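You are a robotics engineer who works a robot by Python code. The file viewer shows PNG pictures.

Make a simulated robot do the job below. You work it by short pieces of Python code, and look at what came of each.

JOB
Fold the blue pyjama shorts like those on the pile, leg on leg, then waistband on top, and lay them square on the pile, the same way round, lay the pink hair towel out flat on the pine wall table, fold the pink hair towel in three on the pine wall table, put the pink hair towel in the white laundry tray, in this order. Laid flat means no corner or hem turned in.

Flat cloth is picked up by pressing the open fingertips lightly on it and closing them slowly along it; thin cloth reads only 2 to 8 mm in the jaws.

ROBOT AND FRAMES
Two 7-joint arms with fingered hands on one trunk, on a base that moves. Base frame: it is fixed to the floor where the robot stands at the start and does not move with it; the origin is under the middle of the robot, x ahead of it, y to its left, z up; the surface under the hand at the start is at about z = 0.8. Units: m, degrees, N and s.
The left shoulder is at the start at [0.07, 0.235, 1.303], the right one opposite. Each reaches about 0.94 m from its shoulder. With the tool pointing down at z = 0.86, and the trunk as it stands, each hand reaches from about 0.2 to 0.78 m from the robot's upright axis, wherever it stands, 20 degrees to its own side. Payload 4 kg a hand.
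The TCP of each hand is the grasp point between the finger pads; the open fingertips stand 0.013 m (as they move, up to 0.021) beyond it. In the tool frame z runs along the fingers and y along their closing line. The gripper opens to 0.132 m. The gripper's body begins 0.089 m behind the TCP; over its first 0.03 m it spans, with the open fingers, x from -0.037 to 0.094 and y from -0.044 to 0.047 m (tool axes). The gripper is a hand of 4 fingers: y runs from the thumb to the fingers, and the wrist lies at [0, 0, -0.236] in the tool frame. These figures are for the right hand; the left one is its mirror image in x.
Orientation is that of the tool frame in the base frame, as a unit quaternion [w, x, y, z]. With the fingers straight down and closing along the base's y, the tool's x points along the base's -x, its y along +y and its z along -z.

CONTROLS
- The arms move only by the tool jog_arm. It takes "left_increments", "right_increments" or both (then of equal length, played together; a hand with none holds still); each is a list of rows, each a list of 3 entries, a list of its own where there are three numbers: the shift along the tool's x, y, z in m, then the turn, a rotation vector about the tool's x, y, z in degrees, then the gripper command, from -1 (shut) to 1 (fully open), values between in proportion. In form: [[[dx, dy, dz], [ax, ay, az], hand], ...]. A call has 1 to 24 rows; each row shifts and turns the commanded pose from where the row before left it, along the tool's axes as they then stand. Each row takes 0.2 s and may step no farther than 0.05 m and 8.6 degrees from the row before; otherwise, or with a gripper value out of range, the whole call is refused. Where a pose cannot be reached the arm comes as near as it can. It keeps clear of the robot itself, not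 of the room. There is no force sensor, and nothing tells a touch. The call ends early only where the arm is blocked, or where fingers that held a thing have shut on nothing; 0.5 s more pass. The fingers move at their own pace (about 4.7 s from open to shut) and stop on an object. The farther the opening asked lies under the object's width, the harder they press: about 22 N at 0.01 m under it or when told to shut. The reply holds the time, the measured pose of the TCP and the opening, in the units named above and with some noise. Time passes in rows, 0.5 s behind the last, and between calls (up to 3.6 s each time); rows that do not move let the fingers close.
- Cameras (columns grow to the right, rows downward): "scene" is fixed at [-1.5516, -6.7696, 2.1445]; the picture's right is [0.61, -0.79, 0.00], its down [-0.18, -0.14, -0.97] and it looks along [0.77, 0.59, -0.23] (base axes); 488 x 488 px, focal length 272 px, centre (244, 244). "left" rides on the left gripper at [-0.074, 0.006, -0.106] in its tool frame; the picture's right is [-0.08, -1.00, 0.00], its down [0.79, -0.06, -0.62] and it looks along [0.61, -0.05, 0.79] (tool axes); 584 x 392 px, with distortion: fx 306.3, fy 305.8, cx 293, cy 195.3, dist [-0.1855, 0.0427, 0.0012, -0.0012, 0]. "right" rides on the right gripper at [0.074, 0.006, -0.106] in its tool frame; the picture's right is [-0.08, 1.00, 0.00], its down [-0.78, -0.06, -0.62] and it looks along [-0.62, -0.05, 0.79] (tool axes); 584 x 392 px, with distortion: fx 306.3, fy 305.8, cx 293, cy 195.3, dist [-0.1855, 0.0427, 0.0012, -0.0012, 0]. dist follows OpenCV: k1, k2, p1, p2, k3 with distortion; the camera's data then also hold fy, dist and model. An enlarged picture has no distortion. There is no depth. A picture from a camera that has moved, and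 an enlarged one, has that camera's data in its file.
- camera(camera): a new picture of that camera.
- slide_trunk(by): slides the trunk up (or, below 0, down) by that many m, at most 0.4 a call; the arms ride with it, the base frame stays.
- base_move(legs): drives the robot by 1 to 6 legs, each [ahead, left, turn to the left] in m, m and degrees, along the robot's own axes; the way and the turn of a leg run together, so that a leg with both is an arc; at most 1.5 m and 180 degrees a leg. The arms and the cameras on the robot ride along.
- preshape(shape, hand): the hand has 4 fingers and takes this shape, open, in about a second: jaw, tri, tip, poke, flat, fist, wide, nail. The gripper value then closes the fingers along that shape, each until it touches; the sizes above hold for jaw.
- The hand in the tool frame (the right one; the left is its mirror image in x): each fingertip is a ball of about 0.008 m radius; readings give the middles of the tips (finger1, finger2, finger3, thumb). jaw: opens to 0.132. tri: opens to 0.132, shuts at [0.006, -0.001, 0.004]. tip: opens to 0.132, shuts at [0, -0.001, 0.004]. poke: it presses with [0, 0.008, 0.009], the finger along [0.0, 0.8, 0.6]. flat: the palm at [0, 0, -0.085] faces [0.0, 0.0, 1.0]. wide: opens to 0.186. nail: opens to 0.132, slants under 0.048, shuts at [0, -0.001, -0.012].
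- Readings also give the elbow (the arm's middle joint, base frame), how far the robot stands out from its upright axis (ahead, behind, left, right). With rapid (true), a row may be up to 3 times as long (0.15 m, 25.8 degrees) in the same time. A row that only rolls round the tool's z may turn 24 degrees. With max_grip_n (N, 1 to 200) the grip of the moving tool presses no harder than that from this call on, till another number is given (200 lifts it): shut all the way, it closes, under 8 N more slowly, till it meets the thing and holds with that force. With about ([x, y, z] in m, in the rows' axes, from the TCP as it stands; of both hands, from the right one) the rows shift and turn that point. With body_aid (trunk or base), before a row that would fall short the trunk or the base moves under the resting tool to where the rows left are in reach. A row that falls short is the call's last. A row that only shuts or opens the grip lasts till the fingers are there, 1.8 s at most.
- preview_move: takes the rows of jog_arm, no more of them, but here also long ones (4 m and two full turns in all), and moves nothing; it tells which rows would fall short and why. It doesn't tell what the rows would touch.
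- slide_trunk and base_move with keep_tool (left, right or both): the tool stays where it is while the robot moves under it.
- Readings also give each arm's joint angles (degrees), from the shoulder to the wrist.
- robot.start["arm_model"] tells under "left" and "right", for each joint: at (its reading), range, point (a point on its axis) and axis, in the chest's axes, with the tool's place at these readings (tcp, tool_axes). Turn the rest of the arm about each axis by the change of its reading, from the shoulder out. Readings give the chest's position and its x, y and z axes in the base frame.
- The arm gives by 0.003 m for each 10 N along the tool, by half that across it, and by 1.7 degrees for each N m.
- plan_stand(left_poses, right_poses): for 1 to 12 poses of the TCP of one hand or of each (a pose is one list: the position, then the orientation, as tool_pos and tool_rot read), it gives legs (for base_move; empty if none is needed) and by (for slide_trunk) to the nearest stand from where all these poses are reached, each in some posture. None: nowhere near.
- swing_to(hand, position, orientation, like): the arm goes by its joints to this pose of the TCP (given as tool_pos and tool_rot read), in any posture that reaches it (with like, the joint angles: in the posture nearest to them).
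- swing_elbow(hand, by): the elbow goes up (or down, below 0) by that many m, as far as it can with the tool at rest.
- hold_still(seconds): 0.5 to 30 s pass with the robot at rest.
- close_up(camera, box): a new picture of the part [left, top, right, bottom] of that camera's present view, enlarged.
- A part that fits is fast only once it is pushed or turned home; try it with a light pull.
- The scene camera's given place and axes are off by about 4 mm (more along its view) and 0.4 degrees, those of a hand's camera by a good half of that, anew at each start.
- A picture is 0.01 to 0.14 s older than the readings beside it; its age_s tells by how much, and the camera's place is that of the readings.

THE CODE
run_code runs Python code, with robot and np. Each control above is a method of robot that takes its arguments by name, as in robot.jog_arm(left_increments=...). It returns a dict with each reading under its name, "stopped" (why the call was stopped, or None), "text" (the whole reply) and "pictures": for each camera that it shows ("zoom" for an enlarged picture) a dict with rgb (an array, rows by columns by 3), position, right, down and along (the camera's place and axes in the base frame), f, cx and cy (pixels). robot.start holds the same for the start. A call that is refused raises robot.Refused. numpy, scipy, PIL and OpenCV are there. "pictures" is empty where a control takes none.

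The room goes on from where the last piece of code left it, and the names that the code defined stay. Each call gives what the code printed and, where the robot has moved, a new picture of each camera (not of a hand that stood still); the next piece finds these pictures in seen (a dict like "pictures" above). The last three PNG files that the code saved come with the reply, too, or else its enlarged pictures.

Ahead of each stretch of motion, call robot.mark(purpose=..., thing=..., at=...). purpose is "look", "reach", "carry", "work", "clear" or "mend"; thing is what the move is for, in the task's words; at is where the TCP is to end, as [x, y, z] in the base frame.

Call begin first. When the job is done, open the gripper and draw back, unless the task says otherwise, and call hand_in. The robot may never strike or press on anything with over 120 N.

Request:
begin()

```text
The code runs in /workdir/runs/start0.
time_s: 0.0
left_tool_pos: [0.5292, 0.175, 1.1473]
left_tool_rot: [0.003, -0.003, 1.0, -0.001]
left_finger_gap: 0.1319
left_shape: jaw
left_fingertips: [[-0.0225, 0.0736, 0.0052], [-0.0002, 0.0743, 0.0053], [0.0236, 0.0746, 0.0051], [-0.0001, -0.0759, 0.004]]
left_joint angles: [132.2, 29.0, -122.6, 102.3, -72.5, 32.8, -111.8]
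left_elbow: [0.316, 0.3811, 1.503]
right_tool_pos: [0.4704, -0.3083, 1.1621]
right_tool_rot: [0.001, 0.002, 1.0, -0.001]
right_finger_gap: 0.1319
right_shape: jaw
right_fingertips: [[0.0237, 0.0737, 0.0046], [0.0008, 0.074, 0.005], [-0.0231, 0.0742, 0.0054], [-0.0001, -0.0746, 0.0038]]
right_joint angles: [-29.1, 135.7, 38.6, 114.7, -71.5, 34.3, 57.1]
right_elbow: [0.2191, -0.464, 1.5201]
trunk travel left (down, up): [-0.782, 0.158]
robot x, y, heading: [0.0004, 0.0002, -0.1]
stands out: [0.63, 0.29, 0.46, 0.55]
chest position: [0.0044, -0.0007, 1.3026]
chest axes: [[1.0, 0.0, -0.0033], [0.0, 1.0, 0.0005], [0.0033, -0.0005, 1.0]]
at 0 s; pictures: scene, right, left
```

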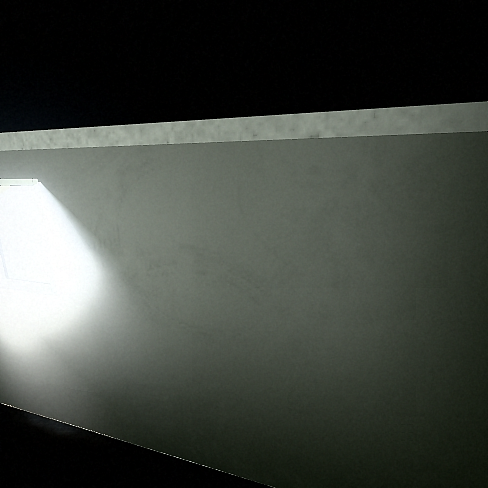

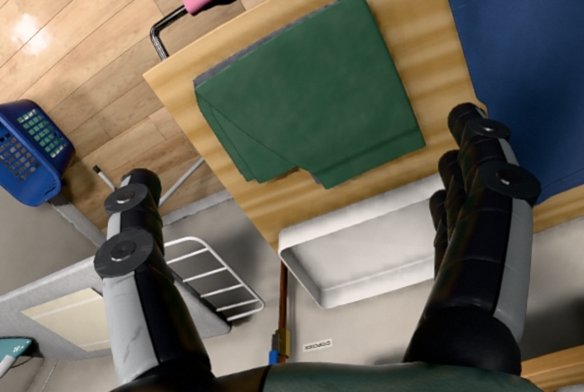

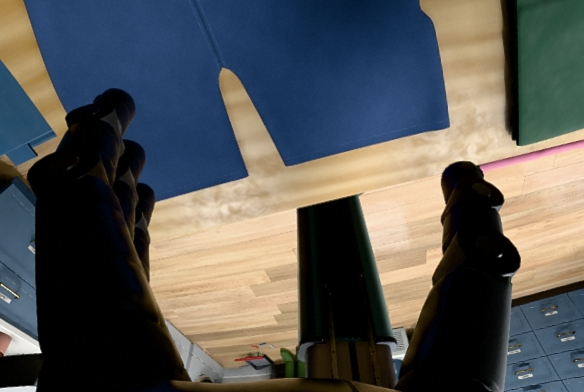

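```python
import numpy as np, cv2
from PIL import Image
print(robot.start.keys())
print(robot.start['text'])
for k,v in robot.start['pictures'].items():
    print(k,{a:(b if a!='rgb' else b.shape) for a,b in v.items()})
print(robot.start['arm_model'])
print([m for m in dir(robot) if not m.startswith('_')])
for k in ['left','right']:
    im=robot.start['pictures'][k]['rgb']
    Image.fromarray(im).resize((1168,784),Image.LANCZOS).save(f'{k}_s.png')
```

```text
dict_keys(['stopped', 'text', 'time_s', 'left_tool_pos', 'left_tool_rot', 'left_finger_gap', 'left_shape', 'left_fingertips', 'left_joint angles', 'left_elbow', 'right_tool_pos', 'right_tool_rot', 'right_finger_gap', 'right_shape', 'right_fingertips', 'right_joint angles', 'right_elbow', 'trunk travel left (down, up)', 'robot x, y, heading', 'stands out', 'chest position', 'chest axes', 'pictures', 'arm_model'])
time_s: 0.0
left_tool_pos: [0.5292, 0.175, 1.1473]
left_tool_rot: [0.003, -0.003, 1.0, -0.001]
left_finger_gap: 0.1319
left_shape: jaw
left_fingertips: [[-0.0225, 0.0736, 0.0052], [-0.0002, 0.0743, 0.0053], [0.0236, 0.0746, 0.0051], [-0.0001, -0.0759, 0.004]]
left_joint angles: [132.2, 29.0, -122.6, 102.3, -72.5, 32.8, -111.8]
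left_elbow: [0.316, 0.3811, 1.503]
right_tool_pos: [0.4704, -0.3083, 1.1621]
right_tool_rot: [0.001, 0.002, 1.0, -0.001]
right_finger_gap: 0.1319
right_shape: jaw
right_fingertips: [[0.0237, 0.0737, 0.0046], [0.0008, 0.074, 0.005], [-0.0231, 0.0742, 0.0054], [-0.0001, -0.0746, 0.0038]]
right_joint angles: [-29.1, 135.7, 38.6, 114.7, -71.5, 34.3, 57.1]
right_elbow: [0.2191, -0.464, 1.5201]
trunk travel left (down, up): [-0.782, 0.158]
robot x, y, heading: [0.0004, 0.0002, -0.1]
stands out: [0.63, 0.29, 0.46, 0.55]
chest position: [0.0044, -0.0007, 1.3026]
chest axes: [[1.0, 0.0, -0.0033], [0.0, 1.0, 0.0005], [0.0033, -0.0005, 1.0]]
scene {'position': array([-1.5516, -6.7696,  2.1445]), 'right': array([ 0.61  , -0.7924,  0.    ]), 'down': array([-0.1841, -0.1417, -0.9726]), 'along': array([ 0.7707,  0.5934, -0.2323]), 'f': 272.3, 'cx': 244.0, 'cy': 244.0, 'age_s': 0.067, 'rgb': (488, 488, 3)}
right {'position': array([ 0.3967, -0.3015,  1.2689]), 'right': array([ 8.060e-02,  9.968e-01, -6.000e-04]), 'down': array([ 0.7842, -0.063 ,  0.6173]), 'along': array([ 0.6152, -0.0503, -0.7868]), 'f': 306.3, 'cx': 293.0, 'cy': 195.3, 'fy': 305.8, 'dist': array([-0.1855,  0.0427,  0.0012, -0.0012,  0.    ]), 'model': 'radial', 'age_s': 0.045, 'rgb': (392, 584, 3)}
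left {'position': array([0.602 , 0.18  , 1.2536]), 'right': array([ 0.0825, -0.9966,  0.0019]), 'down': array([-0.7871, -0.0639,  0.6135]), 'along': array([-0.6114, -0.0521, -0.7897]), 'f': 306.3, 'cx': 293.0, 'cy': 195.3, 'fy': 305.8, 'dist': array([-0.1855,  0.0427,  0.0012, -0.0012,  0.    ]), 'model': 'radial', 'age_s': 0.024, 'rgb': (392, 584, 3)}
{'left': {'at': [132.2, 29.05, -122.58, 102.31, -72.49, 32.77, -111.77], 'range': [[-66.0, 170.0], [-23.0, 147.0], [-147.0, 147.0], [2.0, 144.0], [-84.0, 84.0], [-115.0, 115.0], [-172.0, 172.0]], 'point': [[0.0656, 0.1629, 0.0004], [0.0656, 0.2361, 0.0004], [0.1329, 0.2867, 0.0618], [0.3108, 0.3818, 0.2012], [0.4786, 0.1611, 0.15], [0.5187, 0.1768, 0.0845], [0.5194, 0.1767, 0.0295]], 'axis': [[0.0, -1.0, 0.0005], [-0.6742, 0.0003, 0.7385], [-0.6456, -0.4858, -0.5892], [0.375, 0.4704, -0.7988], [-0.7726, -0.3176, -0.5497], [-0.3758, 0.9267, -0.0073], [-0.0121, 0.0029, 0.9999]], 'slides': [False, False, False, False, False, False, False], 'tcp': [0.5216, 0.1761, -0.1518], 'tool_axes': [[-0.9999, -0.0053, -0.0121], [-0.0052, 1.0, -0.003], [0.0121, -0.0029, -0.9999]]}, 'right': {'at': [-29.06, 135.67, 38.57, 114.66, -71.47, 34.34, 57.15], 'range': [[-66.0, 170.0], [-23.0, 147.0], [-147.0, 147.0], [2.0, 144.0], [-84.0, 84.0], [-115.0, 115.0], [-172.0, 172.0]], 'point': [[0.0656, -0.1617, 0.0006], [0.0656, -0.2349, 0.0006], [0.1016, -0.3077, 0.0659], [0.2137, -0.4635, 0.2184], [0.4228, -0.2824, 0.1641], [0.4605, -0.3067, 0.0997], [0.461, -0.3068, 0.0447]], 'axis': [[0.0, -1.0, 0.0005], [-0.8757, 0.0002, 0.4828], [0.3454, -0.6985, 0.6267], [-0.2822, 0.5596, 0.7792], [0.6873, -0.4487, 0.5712], [0.5449, 0.8385, 0.003], [0.0088, -0.0021, -1.0]], 'slides': [False, False, False, False, False, False, False], 'tcp': [0.4626, -0.3072, -0.1367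], 'tool_axes': [[-1.0, 0.0029, -0.0088], [0.0029, 1.0, -0.0021], [0.0088, -0.0021, -1.0]]}}
['Refused', 'start']
at 0 s; pictures: left_s.png, right_s.png
```

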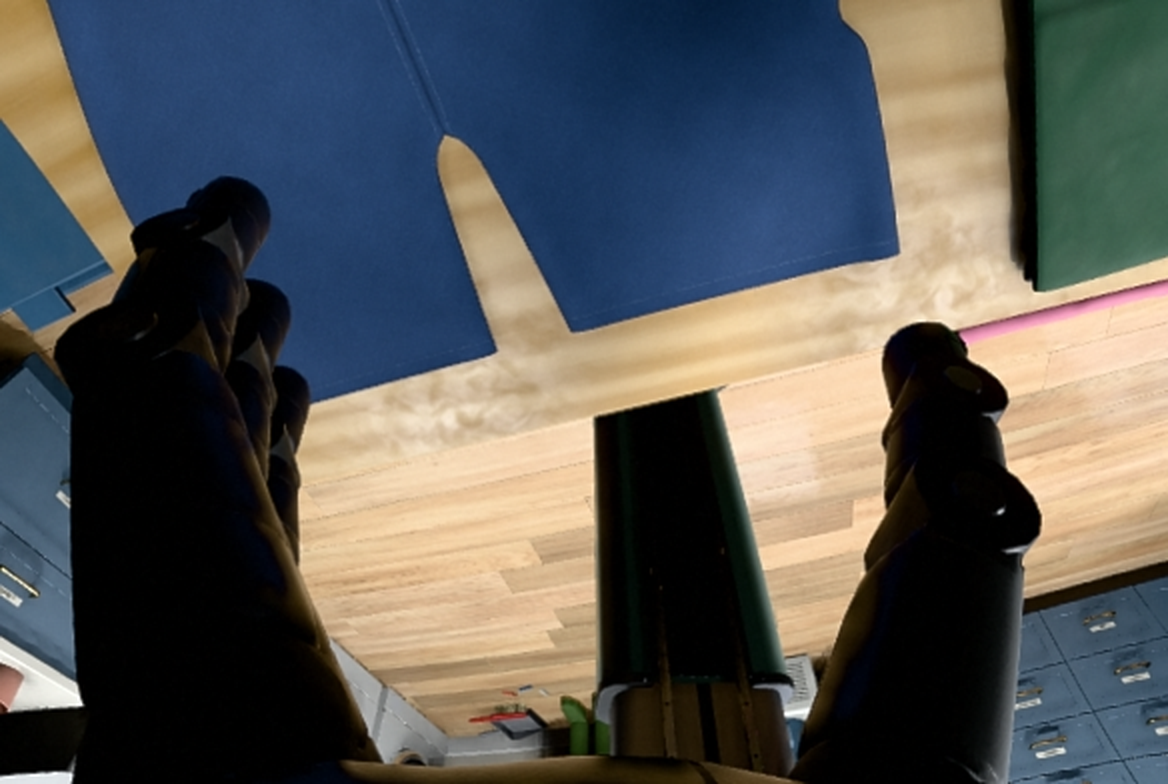

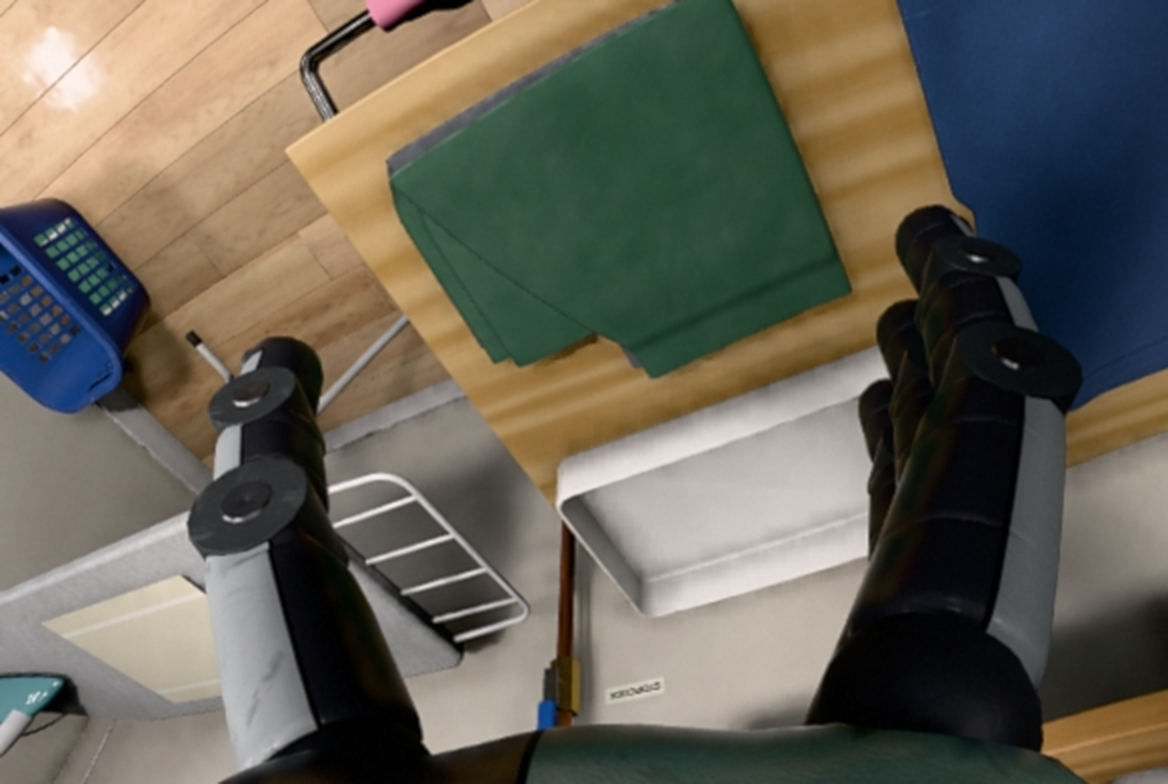

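```python
from scipy.spatial.transform import Rotation as Rot
def proj(p,P):
    P=np.asarray(P,float); d=P-p['position']
    x=d@p['right']; y=d@p['down']; z=d@p['along']
    zz=np.where(z>1e-6,z,1e-6)
    a=x/zz;b=y/zz
    r2=a*a+b*b
    if 'dist' in p and p.get('dist') is not None:
        k1,k2,p1,p2,k3=p['dist']
        g=1+k1*r2+k2*r2*r2+k3*r2**3
        a2=a*g+2*p1*a*b+p2*(r2+2*a*a); b2=b*g+p1*(r2+2*b*b)+2*p2*a*b
    else: a2,b2=a,b
    u=p['f']*a2+p['cx']; v=p.get('fy',p['f'])*b2+p['cy']
    bad=(z<=1e-6)|(r2>3.5)
    return np.stack([np.where(bad,-1e4,u),np.where(bad,-1e4,v)],-1)
def ray(p,u,v):
    if p.get('dist') is not None:
        K=np.array([[p['f'],0,p['cx']],[0,p.get('fy',p['f']),p['cy']],[0,0,1]])
        a,b=cv2.undistortPointsIter(np.array([[[u,v]]],float),K,np.array(p['dist'],float),None,None,(cv2.TERM_CRITERIA_COUNT|cv2.TERM_CRITERIA_EPS,100,1e-9))[0,0]
    else:
        a=(u-p['cx'])/p['f'];b=(v-p['cy'])/p['f']
    d=a*p['right']+b*p['down']+p['along']
    return d/np.linalg.norm(d)
def hit(p,u,v,z=0.8):
    d=ray(p,u,v); t=(z-p['position'][2])/d[2]
    return p['position']+t*d
def tri(obs):
    A=np.zeros((3,3));b=np.zeros(3)
    for p,u,v in obs:
        d=ray(p,u,v);M=np.eye(3)-np.outer(d,d);A+=M;b+=M@p['position']
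    X=np.linalg.solve(A,b)
    return X,[np.round(proj(p,X)-[u,v],1) for p,u,v in obs]
def ortho(p,z=0.8,xr=(0.0,1.1),yr=(-0.9,0.9),s=600,grid=0.1,gamma=1.0):
    # image up = +x, image left = +y
    W=int((yr[1]-yr[0])*s);H=int((xr[1]-xr[0])*s)
    X=xr[1]-(np.arange(H)+.5)/s; Y=yr[1]-(np.arange(W)+.5)/s
    P=np.stack([np.repeat(X[:,None],W,1),np.repeat(Y[None,:],H,0),np.full((H,W),z)],-1)
    uv=proj(p,P).astype(np.float32)
    im=cv2.remap(p['rgb'],uv[...,0],uv[...,1],cv2.INTER_CUBIC)
    if gamma!=1: im=(255*(im/255.)**gamma).astype(np.uint8)
    im=np.ascontiguousarray(im)
    if grid:
        ov=im.copy()
        for x in np.arange(np.ceil(xr[0]/grid)*grid,xr[1],grid):
            r=int((xr[1]-x)*s);cv2.line(ov,(0,r),(W,r),(255,255,255),1)
        for y in np.arange(np.ceil(yr[0]/grid)*grid,yr[1],grid):
            c=int((yr[1]-y)*s);cv2.line(ov,(c,0),(c,H),(255,255,255),1)
        im=cv2.addWeighted(im,0.75,ov,0.25,0)
        for x in np.arange(np.ceil(xr[0]/grid)*grid,xr[1],grid):
            r=int((xr[1]-x)*s);cv2.putText(im,f'{x:.2f}',(2,r-2),0,0.4,(255,0,0),1)
        for y in np.arange(np.ceil(yr[0]/grid)*grid,yr[1],grid):
            c=int((yr[1]-y)*s);cv2.putText(im,f'{y:.2f}',(c+2,12),0,0.4,(255,0,0),1)
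    return im
def save(im,n): Image.fromarray(im).save(n)
S0=robot.start['pictures']
save(ortho(S0['left']),'ol.png');save(ortho(S0['right']),'or.png')
```

```text
at 0 s; pictures: ol.png, or.png
```

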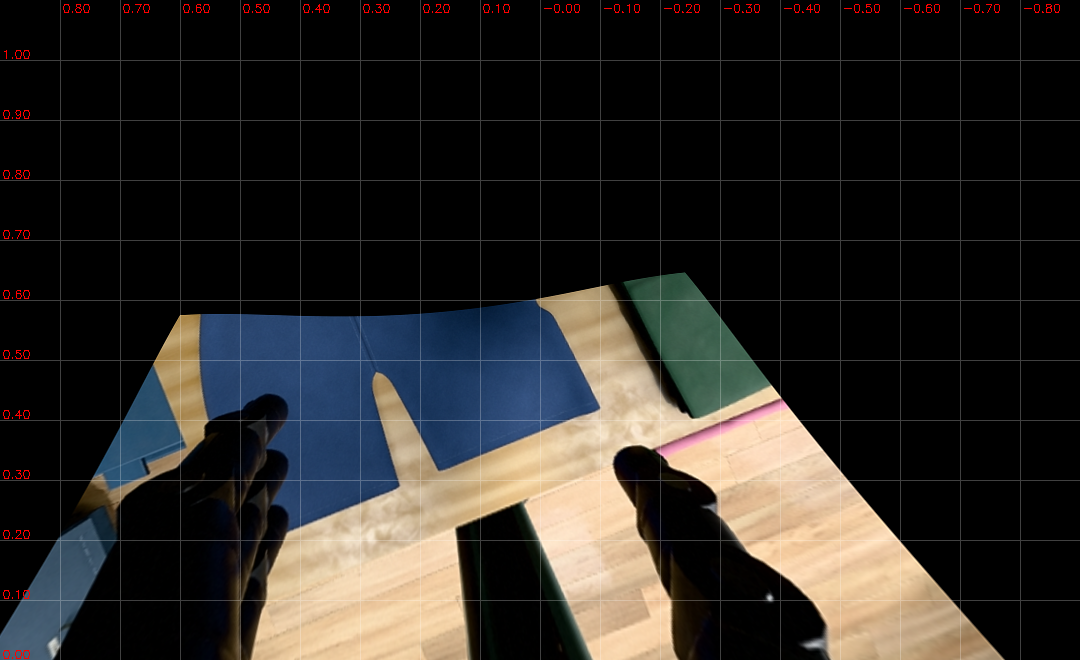

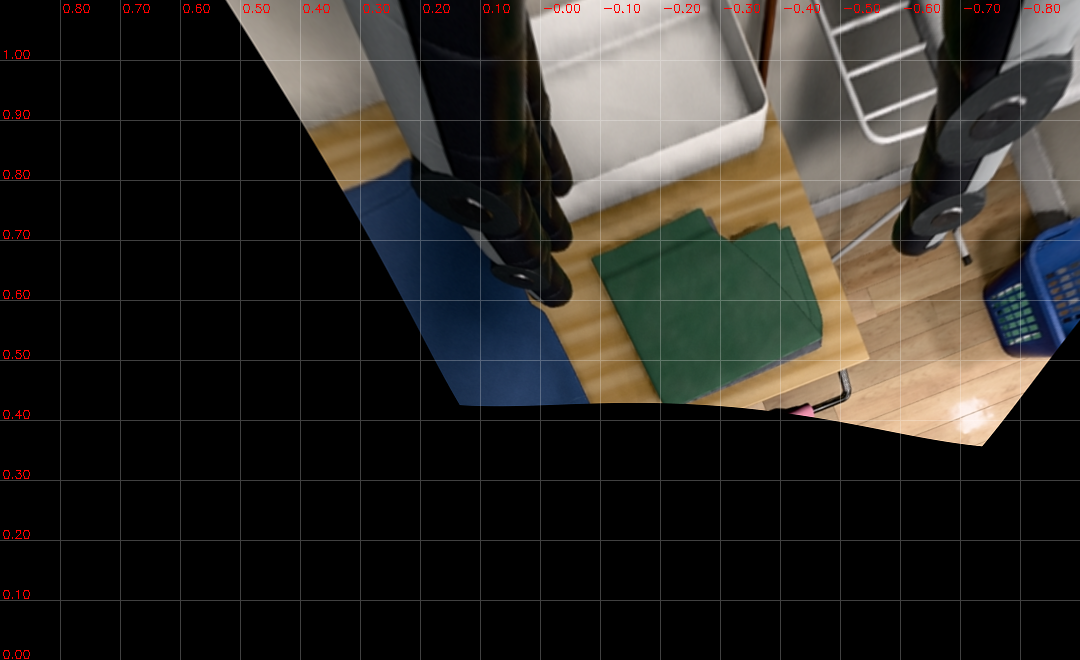

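```python
from scipy.spatial.transform import Slerp
ST=dict(robot.start)
def upd(r):
    for k,v in r.items():
        if k not in('pictures','text'): ST[k]=v
    return r
def q2R(q): return Rot.from_quat([q[1],q[2],q[3],q[0]]).as_matrix()
def R2q(R):
    q=Rot.from_matrix(R).as_quat(); return [float(q[3]),float(q[0]),float(q[1]),float(q[2])]
def pose(h): return np.array(ST[h+'_tool_pos'],float),q2R(ST[h+'_tool_rot'])
def Rz(a): return Rot.from_euler('z',a,degrees=True).as_matrix()
def Ry(a): return Rot.from_euler('y',a,degrees=True).as_matrix()
def Rx(a): return Rot.from_euler('x',a,degrees=True).as_matrix()
R0=np.diag([-1.,1,-1])
def ori(yaw,tilt=0,tdir=None):
    # yaw of the tool about the vertical; then the fingers lean by tilt towards heading tdir
    R=Rz(yaw)@R0
    if tilt:
        if tdir is None: tdir=yaw
        R=Rz(tdir)@Ry(-tilt)@Rz(-tdir)@R
    return R
GR={'left':1.0,'right':1.0}
def g_of(gap): return float(np.clip(gap/0.132*2-1,-1,1))
def rows_from(start,seq):
    p,R=start;rows=[]
    for (p1,R1,g) in seq:
        d=R.T@(np.asarray(p1)-p); rv=Rot.from_matrix(R.T@R1).as_rotvec(degrees=True)
        rows.append([[float(x) for x in d],[float(x) for x in rv],float(g)]); p,R=np.asarray(p1,float),R1
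    return rows
def nsteps(a,b,step=0.04,ang=7.5):
    return max(1,int(np.ceil(max(np.linalg.norm(np.asarray(b[0])-a[0])/step,np.degrees(Rot.from_matrix(a[1].T@b[1]).magnitude())/ang))))
def line(a,b,n,g0,g1=None,ease=0.0):
    if g1 is None: g1=g0
    sl=Slerp([0,1],Rot.from_matrix([a[1],b[1]]));out=[]
    for i in range(1,n+1):
        t=i/n; t=(1-ease)*t+ease*(0.5-0.5*np.cos(np.pi*t)); t=min(1,max(0,t))
        out.append((np.asarray(a[0])*(1-t)+np.asarray(b[0])*t,sl(t).as_matrix(),g0+(g1-g0)*t))
    return out
def brief(r):
    print('t',r.get('time_s'),'stopped',r.get('stopped'))
    for h in('left','right'):
        print(' ',h,ST[h+'_tool_pos'],ST[h+'_tool_rot'],'gap',ST[h+'_finger_gap'],'q',ST[h+'_joint angles'],'elb',ST[h+'_elbow'])
    print('  base',ST['robot x, y, heading'],'chest',ST['chest position'])
def prev(L=None,R=None):
    kw={}
    if L is not None: kw['left_increments']=rows_from(pose('left'),L)
    if R is not None: kw['right_increments']=rows_from(pose('right'),R)
    r=robot.preview_move(**kw); print(r['text']); return r
TH=22.0
def T(u,v,z=0.0): return Rz(TH)@np.array([u,v,0.])+[0,0,z]
def Ti(p): return Rz(-TH)@np.asarray(p,float)
tgt=(T(0.50,0.05,1.32),ori(TH,42))
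a=pose('left');n=nsteps(a,tgt);print(n,tgt[0])
r=prev(L=line(a,tgt,n,1.0))
```

```text
7 [0.4448616  0.23366249 1.32      ]
every row is in reach
left fingertips at the last pose, as now bent (base frame): [[0.435, 0.311, 1.332], [0.419, 0.304, 1.317], [0.403, 0.298, 1.301], [0.475, 0.165, 1.318]]
at 0 s; pictures: scene
```

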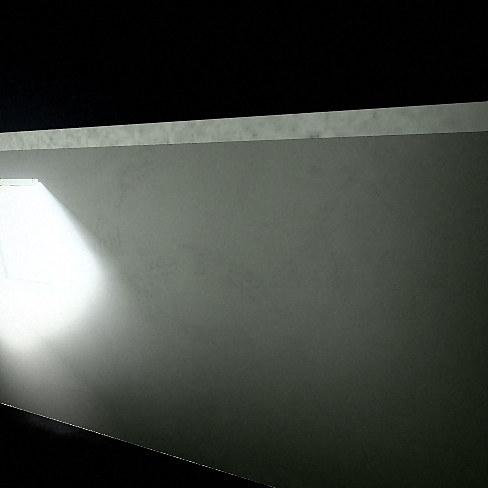

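```python
def run(L=None,R=None,**kw):
    n=len(L) if L is not None else len(R)
    rl=rows_from(pose('left'),L) if L is not None else None
    rr=rows_from(pose('right'),R) if R is not None else None
    r=None
    for i in range(0,n,24):
        k=dict(kw)
        if rl is not None: k['left_increments']=rl[i:i+24]
        if rr is not None: k['right_increments']=rr[i:i+24]
        r=upd(robot.jog_arm(**k))
        if r.get('stopped'): print('STOP',r['text']); break
    if L is not None: GR['left']=L[-1][2]
    if R is not None: GR['right']=R[-1][2]
    brief(r); return r
robot.mark(purpose='look',thing='blue pyjama shorts and the pile',at=[float(x) for x in tgt[0]])
r=run(L=line(a,tgt,8,1.0,ease=0.3))
print(r['text'])
P1=robot.camera(camera='left')['pictures']['left']
save(ortho(P1,xr=(0,1.3),yr=(-0.8,1.1)),'o.png')
```

```text
t 2.1 stopped None
  left [0.4441, 0.2343, 1.3208] [0.353, -0.179, 0.916, 0.068] gap 0.1319 q [166.5, 37.5, -114.2, 137.9, -83.8, 19.7, -70.5] elb [0.1512, 0.4241, 1.5841]
  right [0.4693, -0.3087, 1.1628] [0.001, 0.002, 1.0, 0.0] gap 0.1319 q [-29.2, 135.8, 38.5, 114.3, -71.5, 34.5, 56.9] elb [0.2199, -0.464, 1.5201]
  base [0.0004, 0.0002, -0.1] chest [0.0024, -0.0005, 1.3021]
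time_s: 2.1
left_tool_pos: [0.4441, 0.2343, 1.3208]
left_tool_rot: [0.353, -0.179, 0.916, 0.068]
left_finger_gap: 0.1319
left_shape: jaw
left_fingertips: [[-0.0225, 0.0736, 0.0052], [-0.0002, 0.0743, 0.0053], [0.0236, 0.0746, 0.0051], [-0.0001, -0.0759, 0.004]]
left_joint angles: [166.5, 37.5, -114.2, 137.9, -83.8, 19.7, -70.5]
left_elbow: [0.1512, 0.4241, 1.5841]
right_tool_pos: [0.4693, -0.3087, 1.1628]
right_tool_rot: [0.001, 0.002, 1.0, 0.0]
right_finger_gap: 0.1319
right_shape: jaw
right_fingertips: [[0.0237, 0.0737, 0.0046], [0.0008, 0.074, 0.005], [-0.0231, 0.0742, 0.0054], [-0.0001, -0.0746, 0.0038]]
right_joint angles: [-29.2, 135.8, 38.5, 114.3, -71.5, 34.5, 56.9]
right_elbow: [0.2199, -0.464, 1.5201]
left joints allow a turn about the tool's z of: [100.0, -240.0]
trunk travel left (down, up): [-0.782, 0.158]
robot x, y, heading: [0.0004, 0.0002, -0.1]
stands out: [0.52, 0.29, 0.5, 0.55]
chest position: [0.0024, -0.0005, 1.3021]
chest axes: [[1.0, 0.0, -0.0018], [0.0, 1.0, 0.0005], [0.0018, -0.0005, 1.0]]
at 2 s; pictures: scene, left, o.png
```

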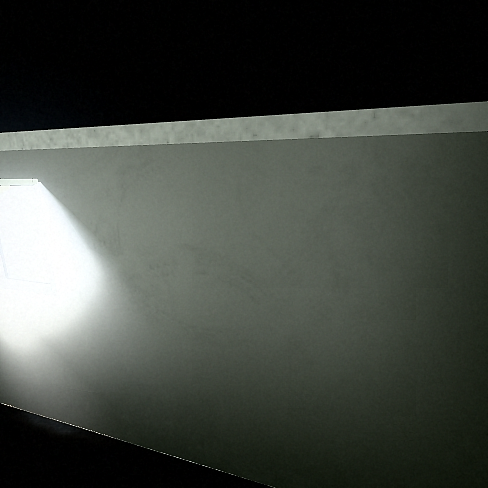

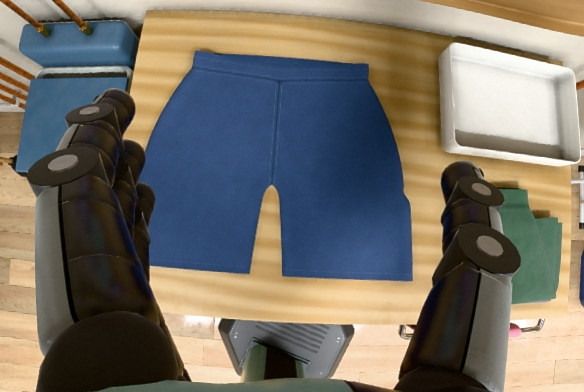

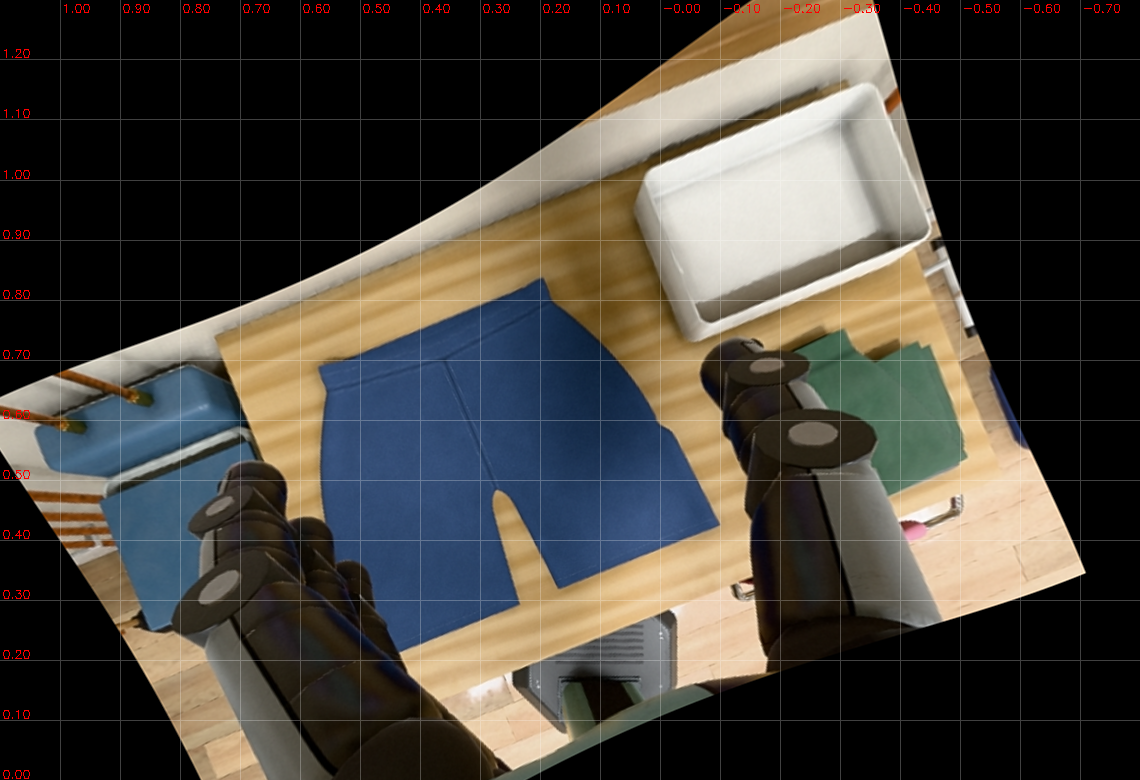

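```python
def zoom(cam,box): return robot.close_up(camera=cam,box=box)['pictures']['zoom']
Z1=zoom('left',[130,30,430,300]); save(Z1['rgb'],'z1.png'); print(Z1['rgb'].shape,{k:v for k,v in Z1.items() if k!='rgb'})
Z2=zoom('right',[170,0,450,210]); save(Z2['rgb'],'z2.png'); print(Z2['rgb'].shape)
Z3=zoom('left',[400,150,584,360]); save(Z3['rgb'],'z3.png'); print(Z3['rgb'].shape)
```

```text
(391, 584, 3) {'position': array([0.4263, 0.232 , 1.4488]), 'right': array([ 0.4287, -0.902 ,  0.0521]), 'down': array([-0.8995, -0.4315, -0.0696]), 'along': array([ 0.0852, -0.0171, -0.9962]), 'f': 399.4, 'cx': 312.0, 'cy': 243.7, 'age_s': 0.027}
(391, 584, 3)
(391, 584, 3)
at 2 s; pictures: z1.png, z2.png, z3.png
```

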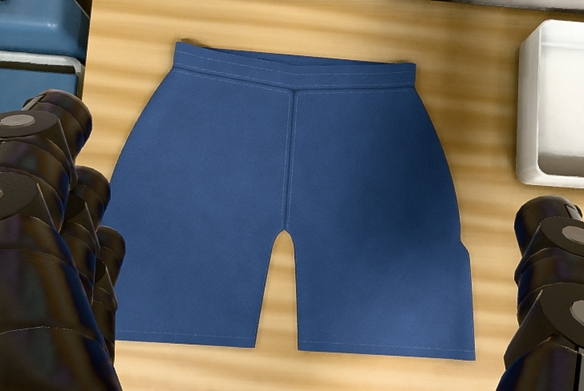

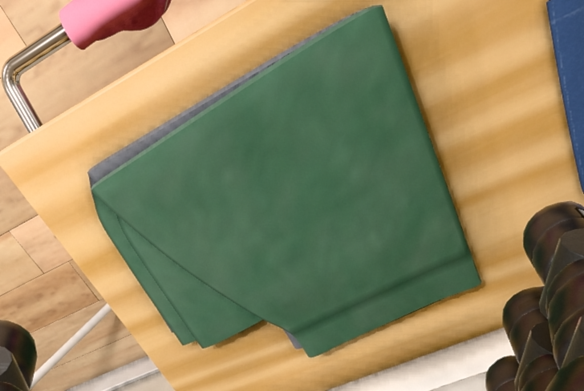

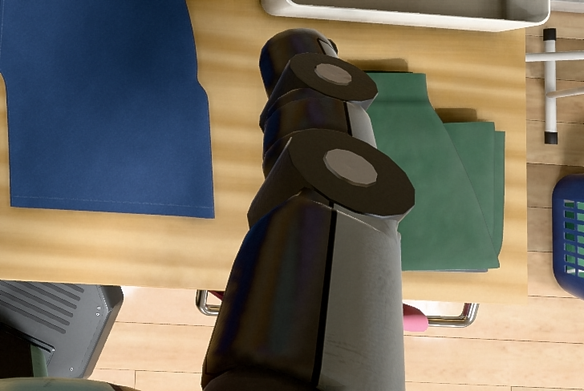

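```python
def orthoT(p,z=0.8,ur=(0.1,1.05),vr=(-0.8,0.6),s=800,grid=0.1,gamma=1.0):
    q=dict(p)
    for k in('position','right','down','along'): q[k]=Ti(p[k])
    return ortho(q,z,ur,vr,s,grid,gamma)
PR=robot.camera(camera='right')['pictures']['right']
save(orthoT(Z1,ur=(0.25,0.95),vr=(-0.35,0.45),s=1400,grid=0.05),'a.png')
save(orthoT(Z2,z=0.83,ur=(0.15,0.7),vr=(-0.75,-0.2),s=1600,grid=0.05),'b.png')
save(orthoT(Z3,z=0.83,ur=(0.15,0.7),vr=(-0.75,-0.2),s=1600,grid=0.05),'c.png')
print('table corner',tri([(Z2,0,150),(Z3,528,303)]))
print('table corner',tri([(S0['right'],143.5,75.5),(Z3,528,303)]))
print('hem R',tri([(S0['left'],449.5,127),(Z1,476,360)]))
print('hem in R',tri([(S0['left'],285.5,166),(Z1,299,350)]))
print('hem in L',tri([(S0['left'],248,176),(Z1,254,347)]))
print('crotch',tri([(S0['left'],224,68),(Z1,285,230)]))
print('pile near right',tri([(Z2,91,189),(Z3,499,266)]))
print('pile waist right',tri([(Z2,310,357),(Z3,424,74)]))
print('pile hem 1',tri([(Z2,203,348),(Z3,494,122)]))
print('pile hem 2',tri([(Z2,184,345),(Z3,505,131)]))
print('pile near left',tri([(Z2,382,6),(S0['left'],518,146)]))
```

```text
table corner (array([ 0.49726155, -0.52419244,  0.83683825]), [array([1.3, 9.1]), array([-3.7,  3.8])])
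table corner (array([ 0.50079536, -0.53175387,  0.83166411]), [array([0.1, 2.7]), array([-2.2,  2.1])])
hem R (array([ 0.42556925, -0.09200864,  0.81769946]), [array([0.8, 0.1]), array([-0.8, -0.2])])
hem in R (array([0.32073301, 0.16814292, 0.810029  ]), [array([0.3, 0.1]), array([-0.3, -0.2])])
hem in L (array([0.29517096, 0.23319707, 0.81015204]), [array([-0.1, -0. ]), array([0.1, 0.1])])
crotch (array([0.48168195, 0.26874988, 0.81093895]), [array([-0.5, -0.2]), array([0.4, 0.4])])
pile near right (array([ 0.52677201, -0.45223793,  0.85177339]), [array([0.1, 4.5]), array([-2.1,  1.9])])
pile waist right (array([ 0.72724245, -0.27086686,  0.83973963]), [array([-0.5,  2.9]), array([-2.3,  1.6])])
pile hem 1 (array([ 0.70714964, -0.38579735,  0.84051041]), [array([-0.7,  4.4]), array([-3.8,  2.1])])
pile hem 2 (array([ 0.70268105, -0.40586054,  0.83937393]), [array([-0.7,  4.7]), array([-4. ,  2.2])])
pile near left (array([ 0.41894575, -0.21635481,  0.84208574]), [array([-0.5,  1.4]), array([-0.3,  0.4])])
at 2 s; pictures: a.png, b.png, c.png
```

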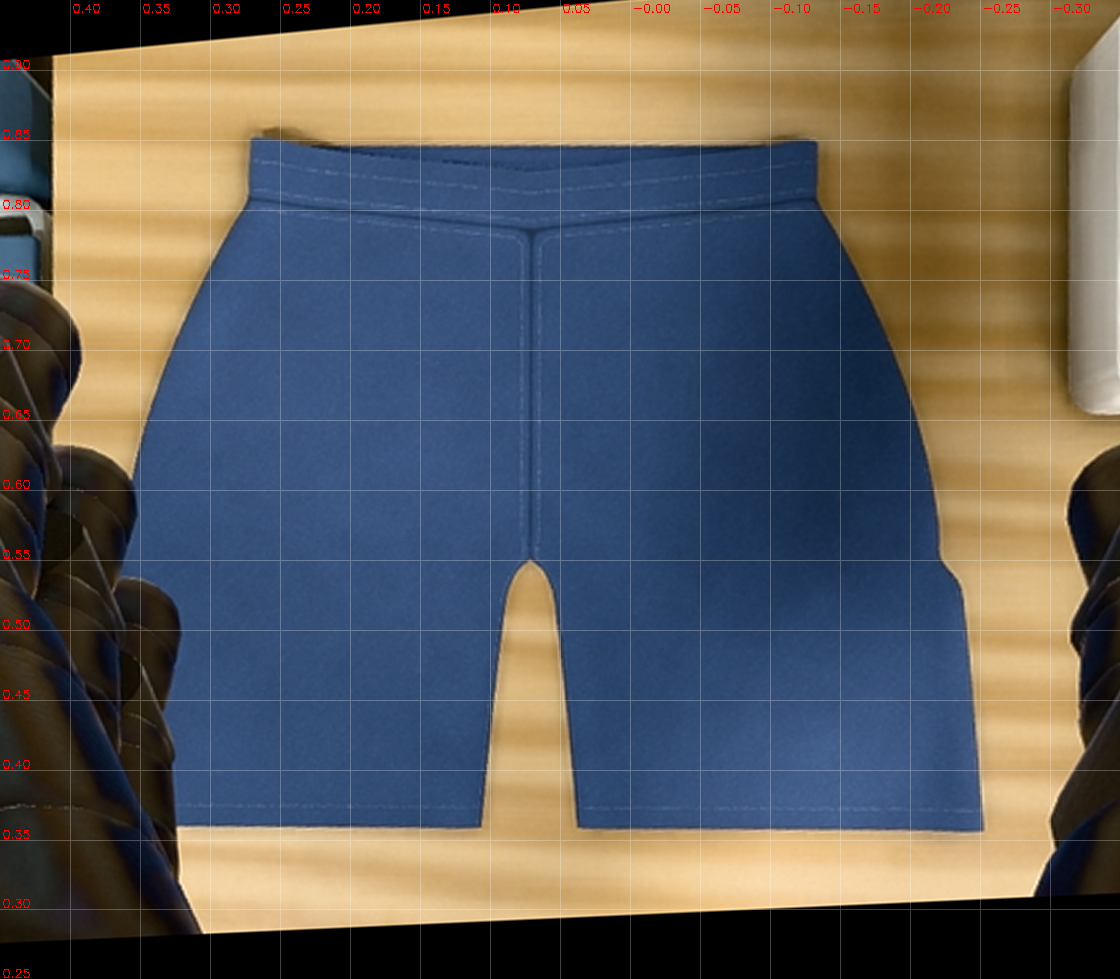

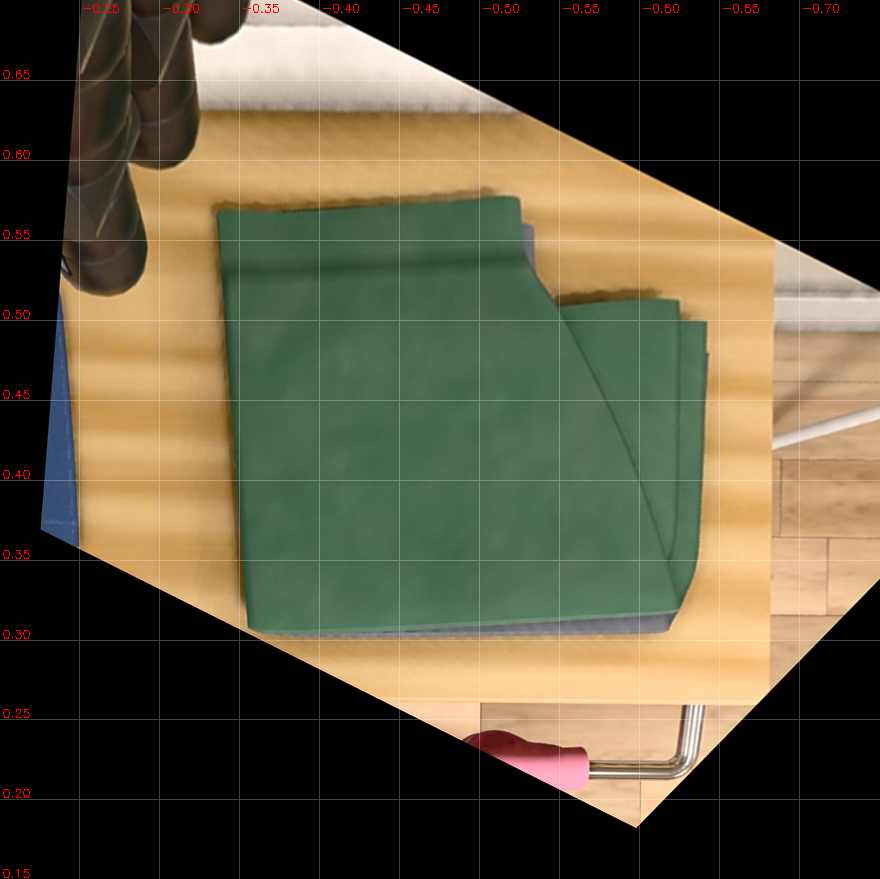

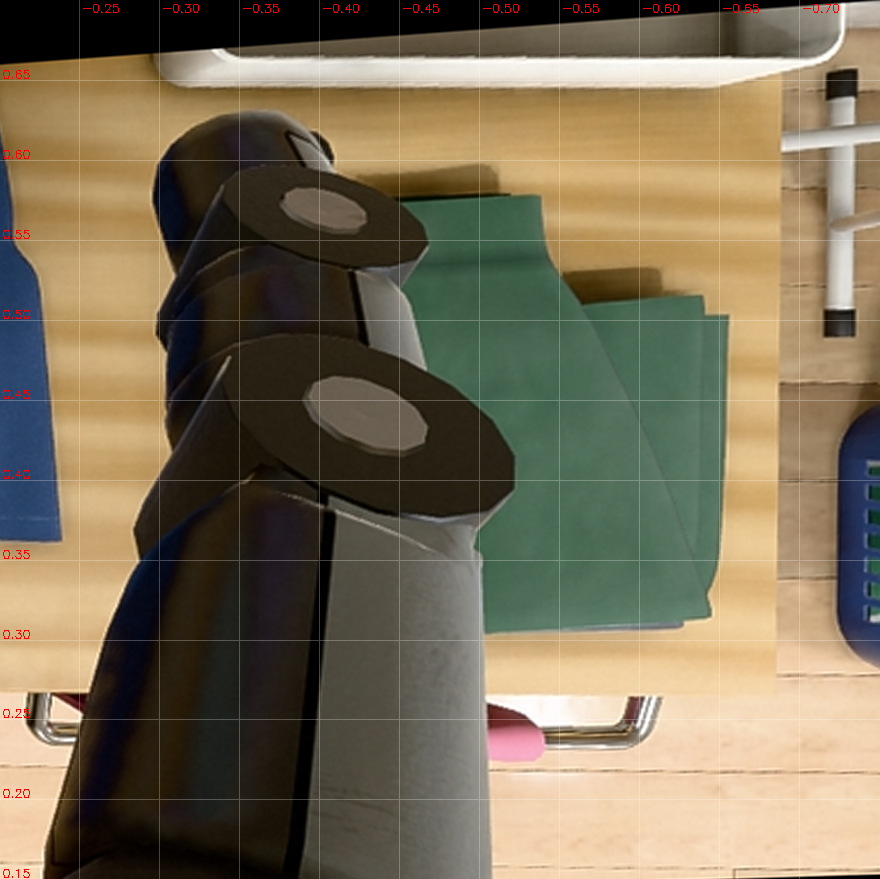

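```python
AM=robot.start['arm_model']
def fk(h,q):
    m=AM[h];R=np.eye(3);t=np.zeros(3);pts=[]
    for i in range(7):
        ax=np.array(m['axis'][i]);ax=ax/np.linalg.norm(ax);p=np.array(m['point'][i])
        pts.append(R@p+t)
        Ri=Rot.from_rotvec(ax*np.radians(q[i]-m['at'][i])).as_matrix()
        t=R@(p-Ri@p)+t;R=R@Ri
    return R@np.array(m['tcp'])+t,R@np.array(m['tool_axes']).T,np.array(pts)
for h in('left','right'):
    p,R,pts=fk(h,ST[h+'_joint angles']);print(h,p+ST['chest position'],pose(h)[0],np.round(pts+ST['chest position'],3))
def Rt(yaw=90,tilt=0,tdir=0): return ori(yaw,tilt,tdir)   # in table axes
def emul(seq,ub,vb,hb,dz=0):
    return [(Rz(-hb)@(np.array(p)-[ub,vb,dz]),Rz(-hb)@R,g) for p,R,g in seq]
def arc(u,r,phis,t0,t1,k=0.92):
    out=[]
    for f in phis:
        t=t0+(t1-t0)*f/180
        out.append((np.array([u,0.07+r*np.cos(np.radians(f)),0.82+k*r*np.sin(np.radians(f))]),Rt(90,t,90),-1))
    return out
ph=np.arange(0,181,20)
for (ub,vb,hb) in[(0.08,0.1,-22),(0.1,0.15,-30),(0.1,0.05,-22)]:
    L=arc(0.79,0.18,ph,0,30);R=arc(0.42,0.295,ph,0,55)
    L=[(L[0][0]+[0,0,0.12],L[0][1],0)]+L;R=[(R[0][0]+[0,0,0.12],R[0][1],0)]+R
    print(ub,vb,hb)
    prev(emul(L,ub,vb,hb),emul(R,ub,vb,hb))
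```

```text
left [0.43968558 0.23496727 1.32266265] [0.4441 0.2343 1.3208] [[0.068 0.162 1.302]
 [0.068 0.236 1.302]
 [0.087 0.299 1.383]
 [0.148 0.425 1.585]
 [0.225 0.158 1.535]
 [0.292 0.175 1.497]
 [0.326 0.189 1.456]]
right [ 0.46595341 -0.30824973  1.16541116] [ 0.4693 -0.3087  1.1628] [[ 0.068 -0.162  1.303]
 [ 0.068 -0.235  1.303]
 [ 0.104 -0.308  1.368]
 [ 0.217 -0.463  1.521]
 [ 0.427 -0.283  1.466]
 [ 0.464 -0.308  1.402]
 [ 0.465 -0.308  1.347]]
0.08 0.1 -22
left hand would fall short: row 7, 8, 9, 10, 11 (row 7: joint 3, 5 at its end (1 is at the shoulder); short by 0.011 m and 1.0 degrees; no clear posture reaches the last pose from here; it does with the base 0.2 m ahead and 0.0 to the left; with body_aid the robot looks for a place from which the rows are in reach)
right hand would fall short: row 1, 2, 3, 4, 5, 6, 7, 10, 11 (row 1: joint 1, 2, 5 at its end (1 is at the shoulder); short by 0.546 m and 80.0 degrees; another posture of the arm reaches the last pose; with body_aid the robot looks for a place from which the rows are in reach)
left fingertips at the last pose, as now bent (base frame): [[0.658, 0.064, 0.826], [0.666, 0.045, 0.815], [0.673, 0.027, 0.803], [0.805, 0.101, 0.816]]
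right fingertips at the last pose, as now bent (base frame): [[0.372, -0.21, 0.798], [0.367, -0.198, 0.817], [0.362, -0.185, 0.836], [0.505, -0.142, 0.818]]
0.1 0.15 -30
left hand would fall short: row 8, 9, 10, 11 (row 8: joint 3, 5 at its end (1 is at the shoulder); short by 0.045 m and 2.0 degrees; no clear posture reaches the last pose from here; it does with the base 0.2 m ahead and 0.0 to the left; with body_aid the robot looks for a place from which the rows are in reach)
right hand would fall short: row 1, 2, 3, 4, 5, 6, 7, 10, 11 (row 1: joint 1, 2, 5 at its end (1 is at the shoulder); short by 0.531 m and 85.0 degrees; another posture of the arm reaches the last pose; with body_aid the robot looks for a place from which the rows are in reach)
left fingertips at the last pose, as now bent (base frame): [[0.65, 0.102, 0.826], [0.66, 0.085, 0.815], [0.67, 0.067, 0.803], [0.791, 0.159, 0.815]]
right fingertips at the last pose, as now bent (base frame): [[0.405, -0.209, 0.798], [0.399, -0.198, 0.817], [0.392, -0.186, 0.836], [0.528, -0.124, 0.818]]
0.1 0.05 -22
left hand would fall short: row 8, 9, 10, 11 (row 8: joint 3, 5 at its end (1 is at the shoulder); short by 0.013 m and 1.0 degrees; no clear posture reaches the last pose from here; it does with the base 0.071 m ahead and -0.071 to the left and the trunk moved by -0.15; it does with the tool turned by [-13.0, -25.0, -11.0] degrees about the base axes; with body_aid the robot looks for a place from which the rows are in reach)
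right hand would fall short: row 1, 2, 3, 4, 5, 6, 7, 8, 10, 11 (row 1: joint 1, 2, 5 at its end (1 is at the shoulder); short by 0.592 m and 82.0 degrees; another posture of the arm reaches the last pose; with body_aid the robot looks for a place from which the rows are in reach)
left fingertips at the last pose, as now bent (base frame): [[0.621, 0.103, 0.826], [0.628, 0.084, 0.815], [0.636, 0.066, 0.803], [0.768, 0.14, 0.816]]
right fingertips at the last pose, as now bent (base frame): [[0.335, -0.171, 0.798], [0.33, -0.159, 0.817], [0.325, -0.146, 0.836], [0.468, -0.104, 0.818]]
at 2 s; pictures: scene
```

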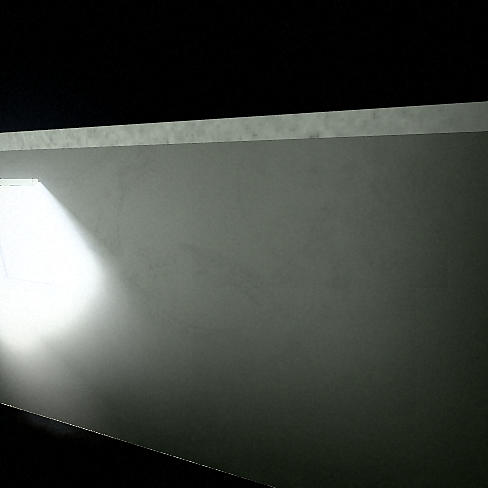

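```python
def rod(ax,a):
    x,y,z=ax;c=np.cos(a);s=np.sin(a);C=1-c
    return np.array([[c+x*x*C,x*y*C-z*s,x*z*C+y*s],[y*x*C+z*s,c+y*y*C,y*z*C-x*s],[z*x*C-y*s,z*y*C+x*s,c+z*z*C]])
MD={}
for h in('left','right'):
    m=AM[h];ax=np.array(m['axis']);ax/=np.linalg.norm(ax,axis=1)[:,None]
    U_,_,V_=np.linalg.svd(np.array(m['tool_axes']).T)
    MD[h]=dict(ax=ax,pt=np.array(m['point']),at=np.radians(m['at']),rg=np.radians(m['range']),tcp=np.array(m['tcp']),R=U_@V_)
def fkj(h,q):
    m=MD[h];R=np.eye(3);t=np.zeros(3);P=np.zeros((7,3));A=np.zeros((7,3))
    for i in range(7):
        P[i]=R@m['pt'][i]+t;A[i]=R@m['ax'][i]
        Ri=rod(m['ax'][i],q[i]-m['at'][i]);t=R@(m['pt'][i]-Ri@m['pt'][i])+t;R=R@Ri
    p=R@m['tcp']+t
    return p,R@m['R'],P,A
def ik(h,p,R,q0,margin=3,it=40,center=0.05):
    m=MD[h];lo=m['rg'][:,0]+np.radians(margin);hi=m['rg'][:,1]-np.radians(margin);q=np.clip(np.array(q0,float),lo,hi)
    for k in range(it):
        pc,Rc,P,A=fkj(h,q)
        e=np.r_[p-pc,0.3*Rot.from_matrix(R@Rc.T).as_rotvec()]
        if np.linalg.norm(e)<3e-4 and k>2: break
        J=np.vstack([np.cross(A,pc-P).T,0.3*A.T])
        w=np.ones(7)
        for _ in range(3):
            Jw=J*w;Ji=Jw.T@np.linalg.inv(Jw@Jw.T+2e-4*np.eye(6))
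            dq=Ji@e
            if k<it-10:
                x=(q-(lo+hi)/2)/((hi-lo)/2);dq=dq+w*((np.eye(7)-Ji@Jw)@(-center*x**5))
            bad=((q+dq<lo)&(q<=lo+1e-6))|((q+dq>hi)&(q>=hi-1e-6))
            if not (bad&(w>0)).any():break
            w[bad]=0
        s=np.abs(dq).max();dq*=min(1,0.35/max(s,1e-9));q=np.clip(q+dq,lo,hi)
    pc,Rc,P,A=fkj(h,q);e=np.linalg.norm(np.r_[p-pc,0.3*Rot.from_matrix(R@Rc.T).as_rotvec()])
    return q,e,P
rng=np.random.default_rng(0)
def sols(h,p,R,n=14,cz=1.3026):
    out=[]
    for i in range(n):
        q0=rng.uniform(MD[h]['rg'][:,0],MD[h]['rg'][:,1])*np.array([1,1,1,1,.8,.5,.5])
        q,e,P=ik(h,p-[0.004,0,cz],R,q0,it=50)
        if e<2e-3 and all(np.abs(q-o[0]).max()>0.3 for o in out): out.append((q,P+[0.004,0,cz]))
    return out
import time
t0=time.time()
for (ub,vb,hb) in[(0.08,0.25,-22),(0.08,0.1,-22),(0.08,-0.05,-22)]:
    print('base',ub,vb,hb)
    ph=[0,90,180]
    L=emul(arc(0.79,0.18,ph,0,20),ub,vb,hb);R=emul(arc(0.42,0.295,ph,0,55),ub,vb,hb)
    for h,S in(('left',L),('right',R)):
        for f,s in zip(ph,S):
            print(' ',h,f,np.round(s[0],2))
            for q,P in sols(h,s[0],s[1],cz=1.22)[:4]: print('      ',np.round(np.degrees(q)),'elb',np.round(P[3],2))
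print(time.time()-t0)
```

```text
base 0.08 0.25 -22
  left 0 [0.66 0.27 0.82]
       [102. -13. 140.  64.  49.  30.  56.] elb [0.41 0.17 1.27]
       [ 83.  25. -94.  50. -81.  -0. -43.] elb [0.39 0.36 1.18]
       [  42.    7.  -14.   66.   43. -111.  168.] elb [0.32 0.27 0.98]
  left 90 [0.73 0.1  0.99]
  left 180 [ 0.79 -0.07  0.82]
  right 0 [0.27 0.23 0.82]
  right 90 [ 0.38 -0.04  1.09]
       [-38. 144.  53. 126. -32.  41.  -9.] elb [ 0.26 -0.42  1.44]
       [ 146.   34. -132.  126.  -26.   42.   -8.] elb [ 0.25 -0.41  1.46]
       [106.  42. -79. 123. -73.  33. -18.] elb [ 0.34 -0.44  1.3 ]
  right 180 [ 0.49 -0.31  0.82]
       [  82.   43. -122.   50.  -75.   72. -112.] elb [ 0.34 -0.45  1.17]
       [  90.   47. -136.   63.  -42.   74.  -84.] elb [ 0.32 -0.47  1.2 ]
base 0.08 0.1 -22
  left 0 [0.6  0.41 0.82]
       [ 93.  -9. 115.  69.  68.  12.  51.] elb [0.42 0.21 1.23]
       [ 82.  46. -93.  64. -80.  -1. -50.] elb [0.33 0.46 1.18]
       [ 103.   40. -136.   73.  -56.   21.  -34.] elb [0.35 0.44 1.26]
       [107.  -0. 143.  76.  41.  28.  32.] elb [0.41 0.25 1.3 ]
  left 90 [0.67 0.24 0.99]
       [ 110.    6. -137.   48.  -81.   39.  -35.] elb [0.4  0.25 1.32]
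       [107. -18. 122.  48.  81.  40.  84.] elb [0.4  0.15 1.31]
       [117. -17. 144.  60.  55.  53.  65.] elb [0.38 0.15 1.35]
  left 180 [0.74 0.07 0.82]
  right 0 [0.22 0.37 0.82]
  right 90 [0.33 0.1  1.09]
       [ 97.  16. -68. 120. -79.  20.  -0.] elb [ 0.41 -0.3   1.27]
       [ 154.    7. -133.  124.    3.   33.   21.] elb [ 0.24 -0.26  1.52]
       [112.  20. -85. 122. -59.  26.   4.] elb [ 0.38 -0.33  1.35]
  right 180 [ 0.44 -0.17  0.82]
       [ 48.  51. -60.  83. -80.  31. -87.] elb [ 0.26 -0.49  1.07]
       [ 69.  55. -94.  89. -57.  43. -77.] elb [ 0.28 -0.5   1.14]
       [  97.   48. -143.   94.  -13.   51.  -53.] elb [ 0.32 -0.48  1.23]
base 0.08 -0.05 -22
  left 0 [0.55 0.54 0.82]
       [-63. 138.   7.  75. -29.  33. -31.] elb [0.32 0.47 1.31]
       [ 81.  60. -93.  61. -79.   1. -66.] elb [0.27 0.52 1.19]
       [ 86.   6. 103.  62.  78.   3.  43.] elb [0.41 0.3  1.19]
       [ 105.   55. -138.   69.  -59.   20.  -52.] elb [0.29 0.51 1.25]
  left 90 [0.61 0.38 0.99]
       [ 117.   30. -133.   69.  -80.   26.  -37.] elb [0.36 0.39 1.34]
       [105. -18. 105.  69.  80.  26.  60.] elb [0.4  0.16 1.3 ]
       [120. -13. 133.  78.  52.  43.  43.] elb [0.38 0.18 1.37]
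  left 180 [0.68 0.21 0.82]
       [ 67. -12. -23.  10.  60. -91. 160.] elb [0.39 0.15 1.12]
       [ 86. -11. 141.  22.  57.  65.  84.] elb [0.41 0.19 1.17]
  right 0 [0.16 0.51 0.82]
  right 90 [0.27 0.24 1.09]
       [106.  -6. -76. 106. -69.  16.  10.] elb [ 0.4  -0.17  1.32]
  right 180 [ 0.38 -0.03  0.82]
       [ 62.  49. -90. 105. -46.  25. -58.] elb [ 0.29 -0.48  1.1 ]
       [  92.   41. -135.  108.  -10.   31.  -43.] elb [ 0.35 -0.45  1.21]
       [ 38.  43. -54. 102. -71.  15. -68.] elb [ 0.25 -0.45  1.02]
2.824824571609497
at 2 s; pictures: none, as the robot has not moved
```

```python
a=pose('right');tgt=(np.array([0.17,-0.50,0.97]),ori(48))
n=nsteps(a,tgt);print(n)
r=prev(R=line(a,tgt,n,1.0))
```

```text
11
every row is in reach
right fingertips at the last pose, as now bent (base frame): [[0.1, -0.467, 0.965], [0.115, -0.45, 0.965], [0.131, -0.433, 0.965], [0.226, -0.55, 0.966]]
at 2 s; pictures: scene
```

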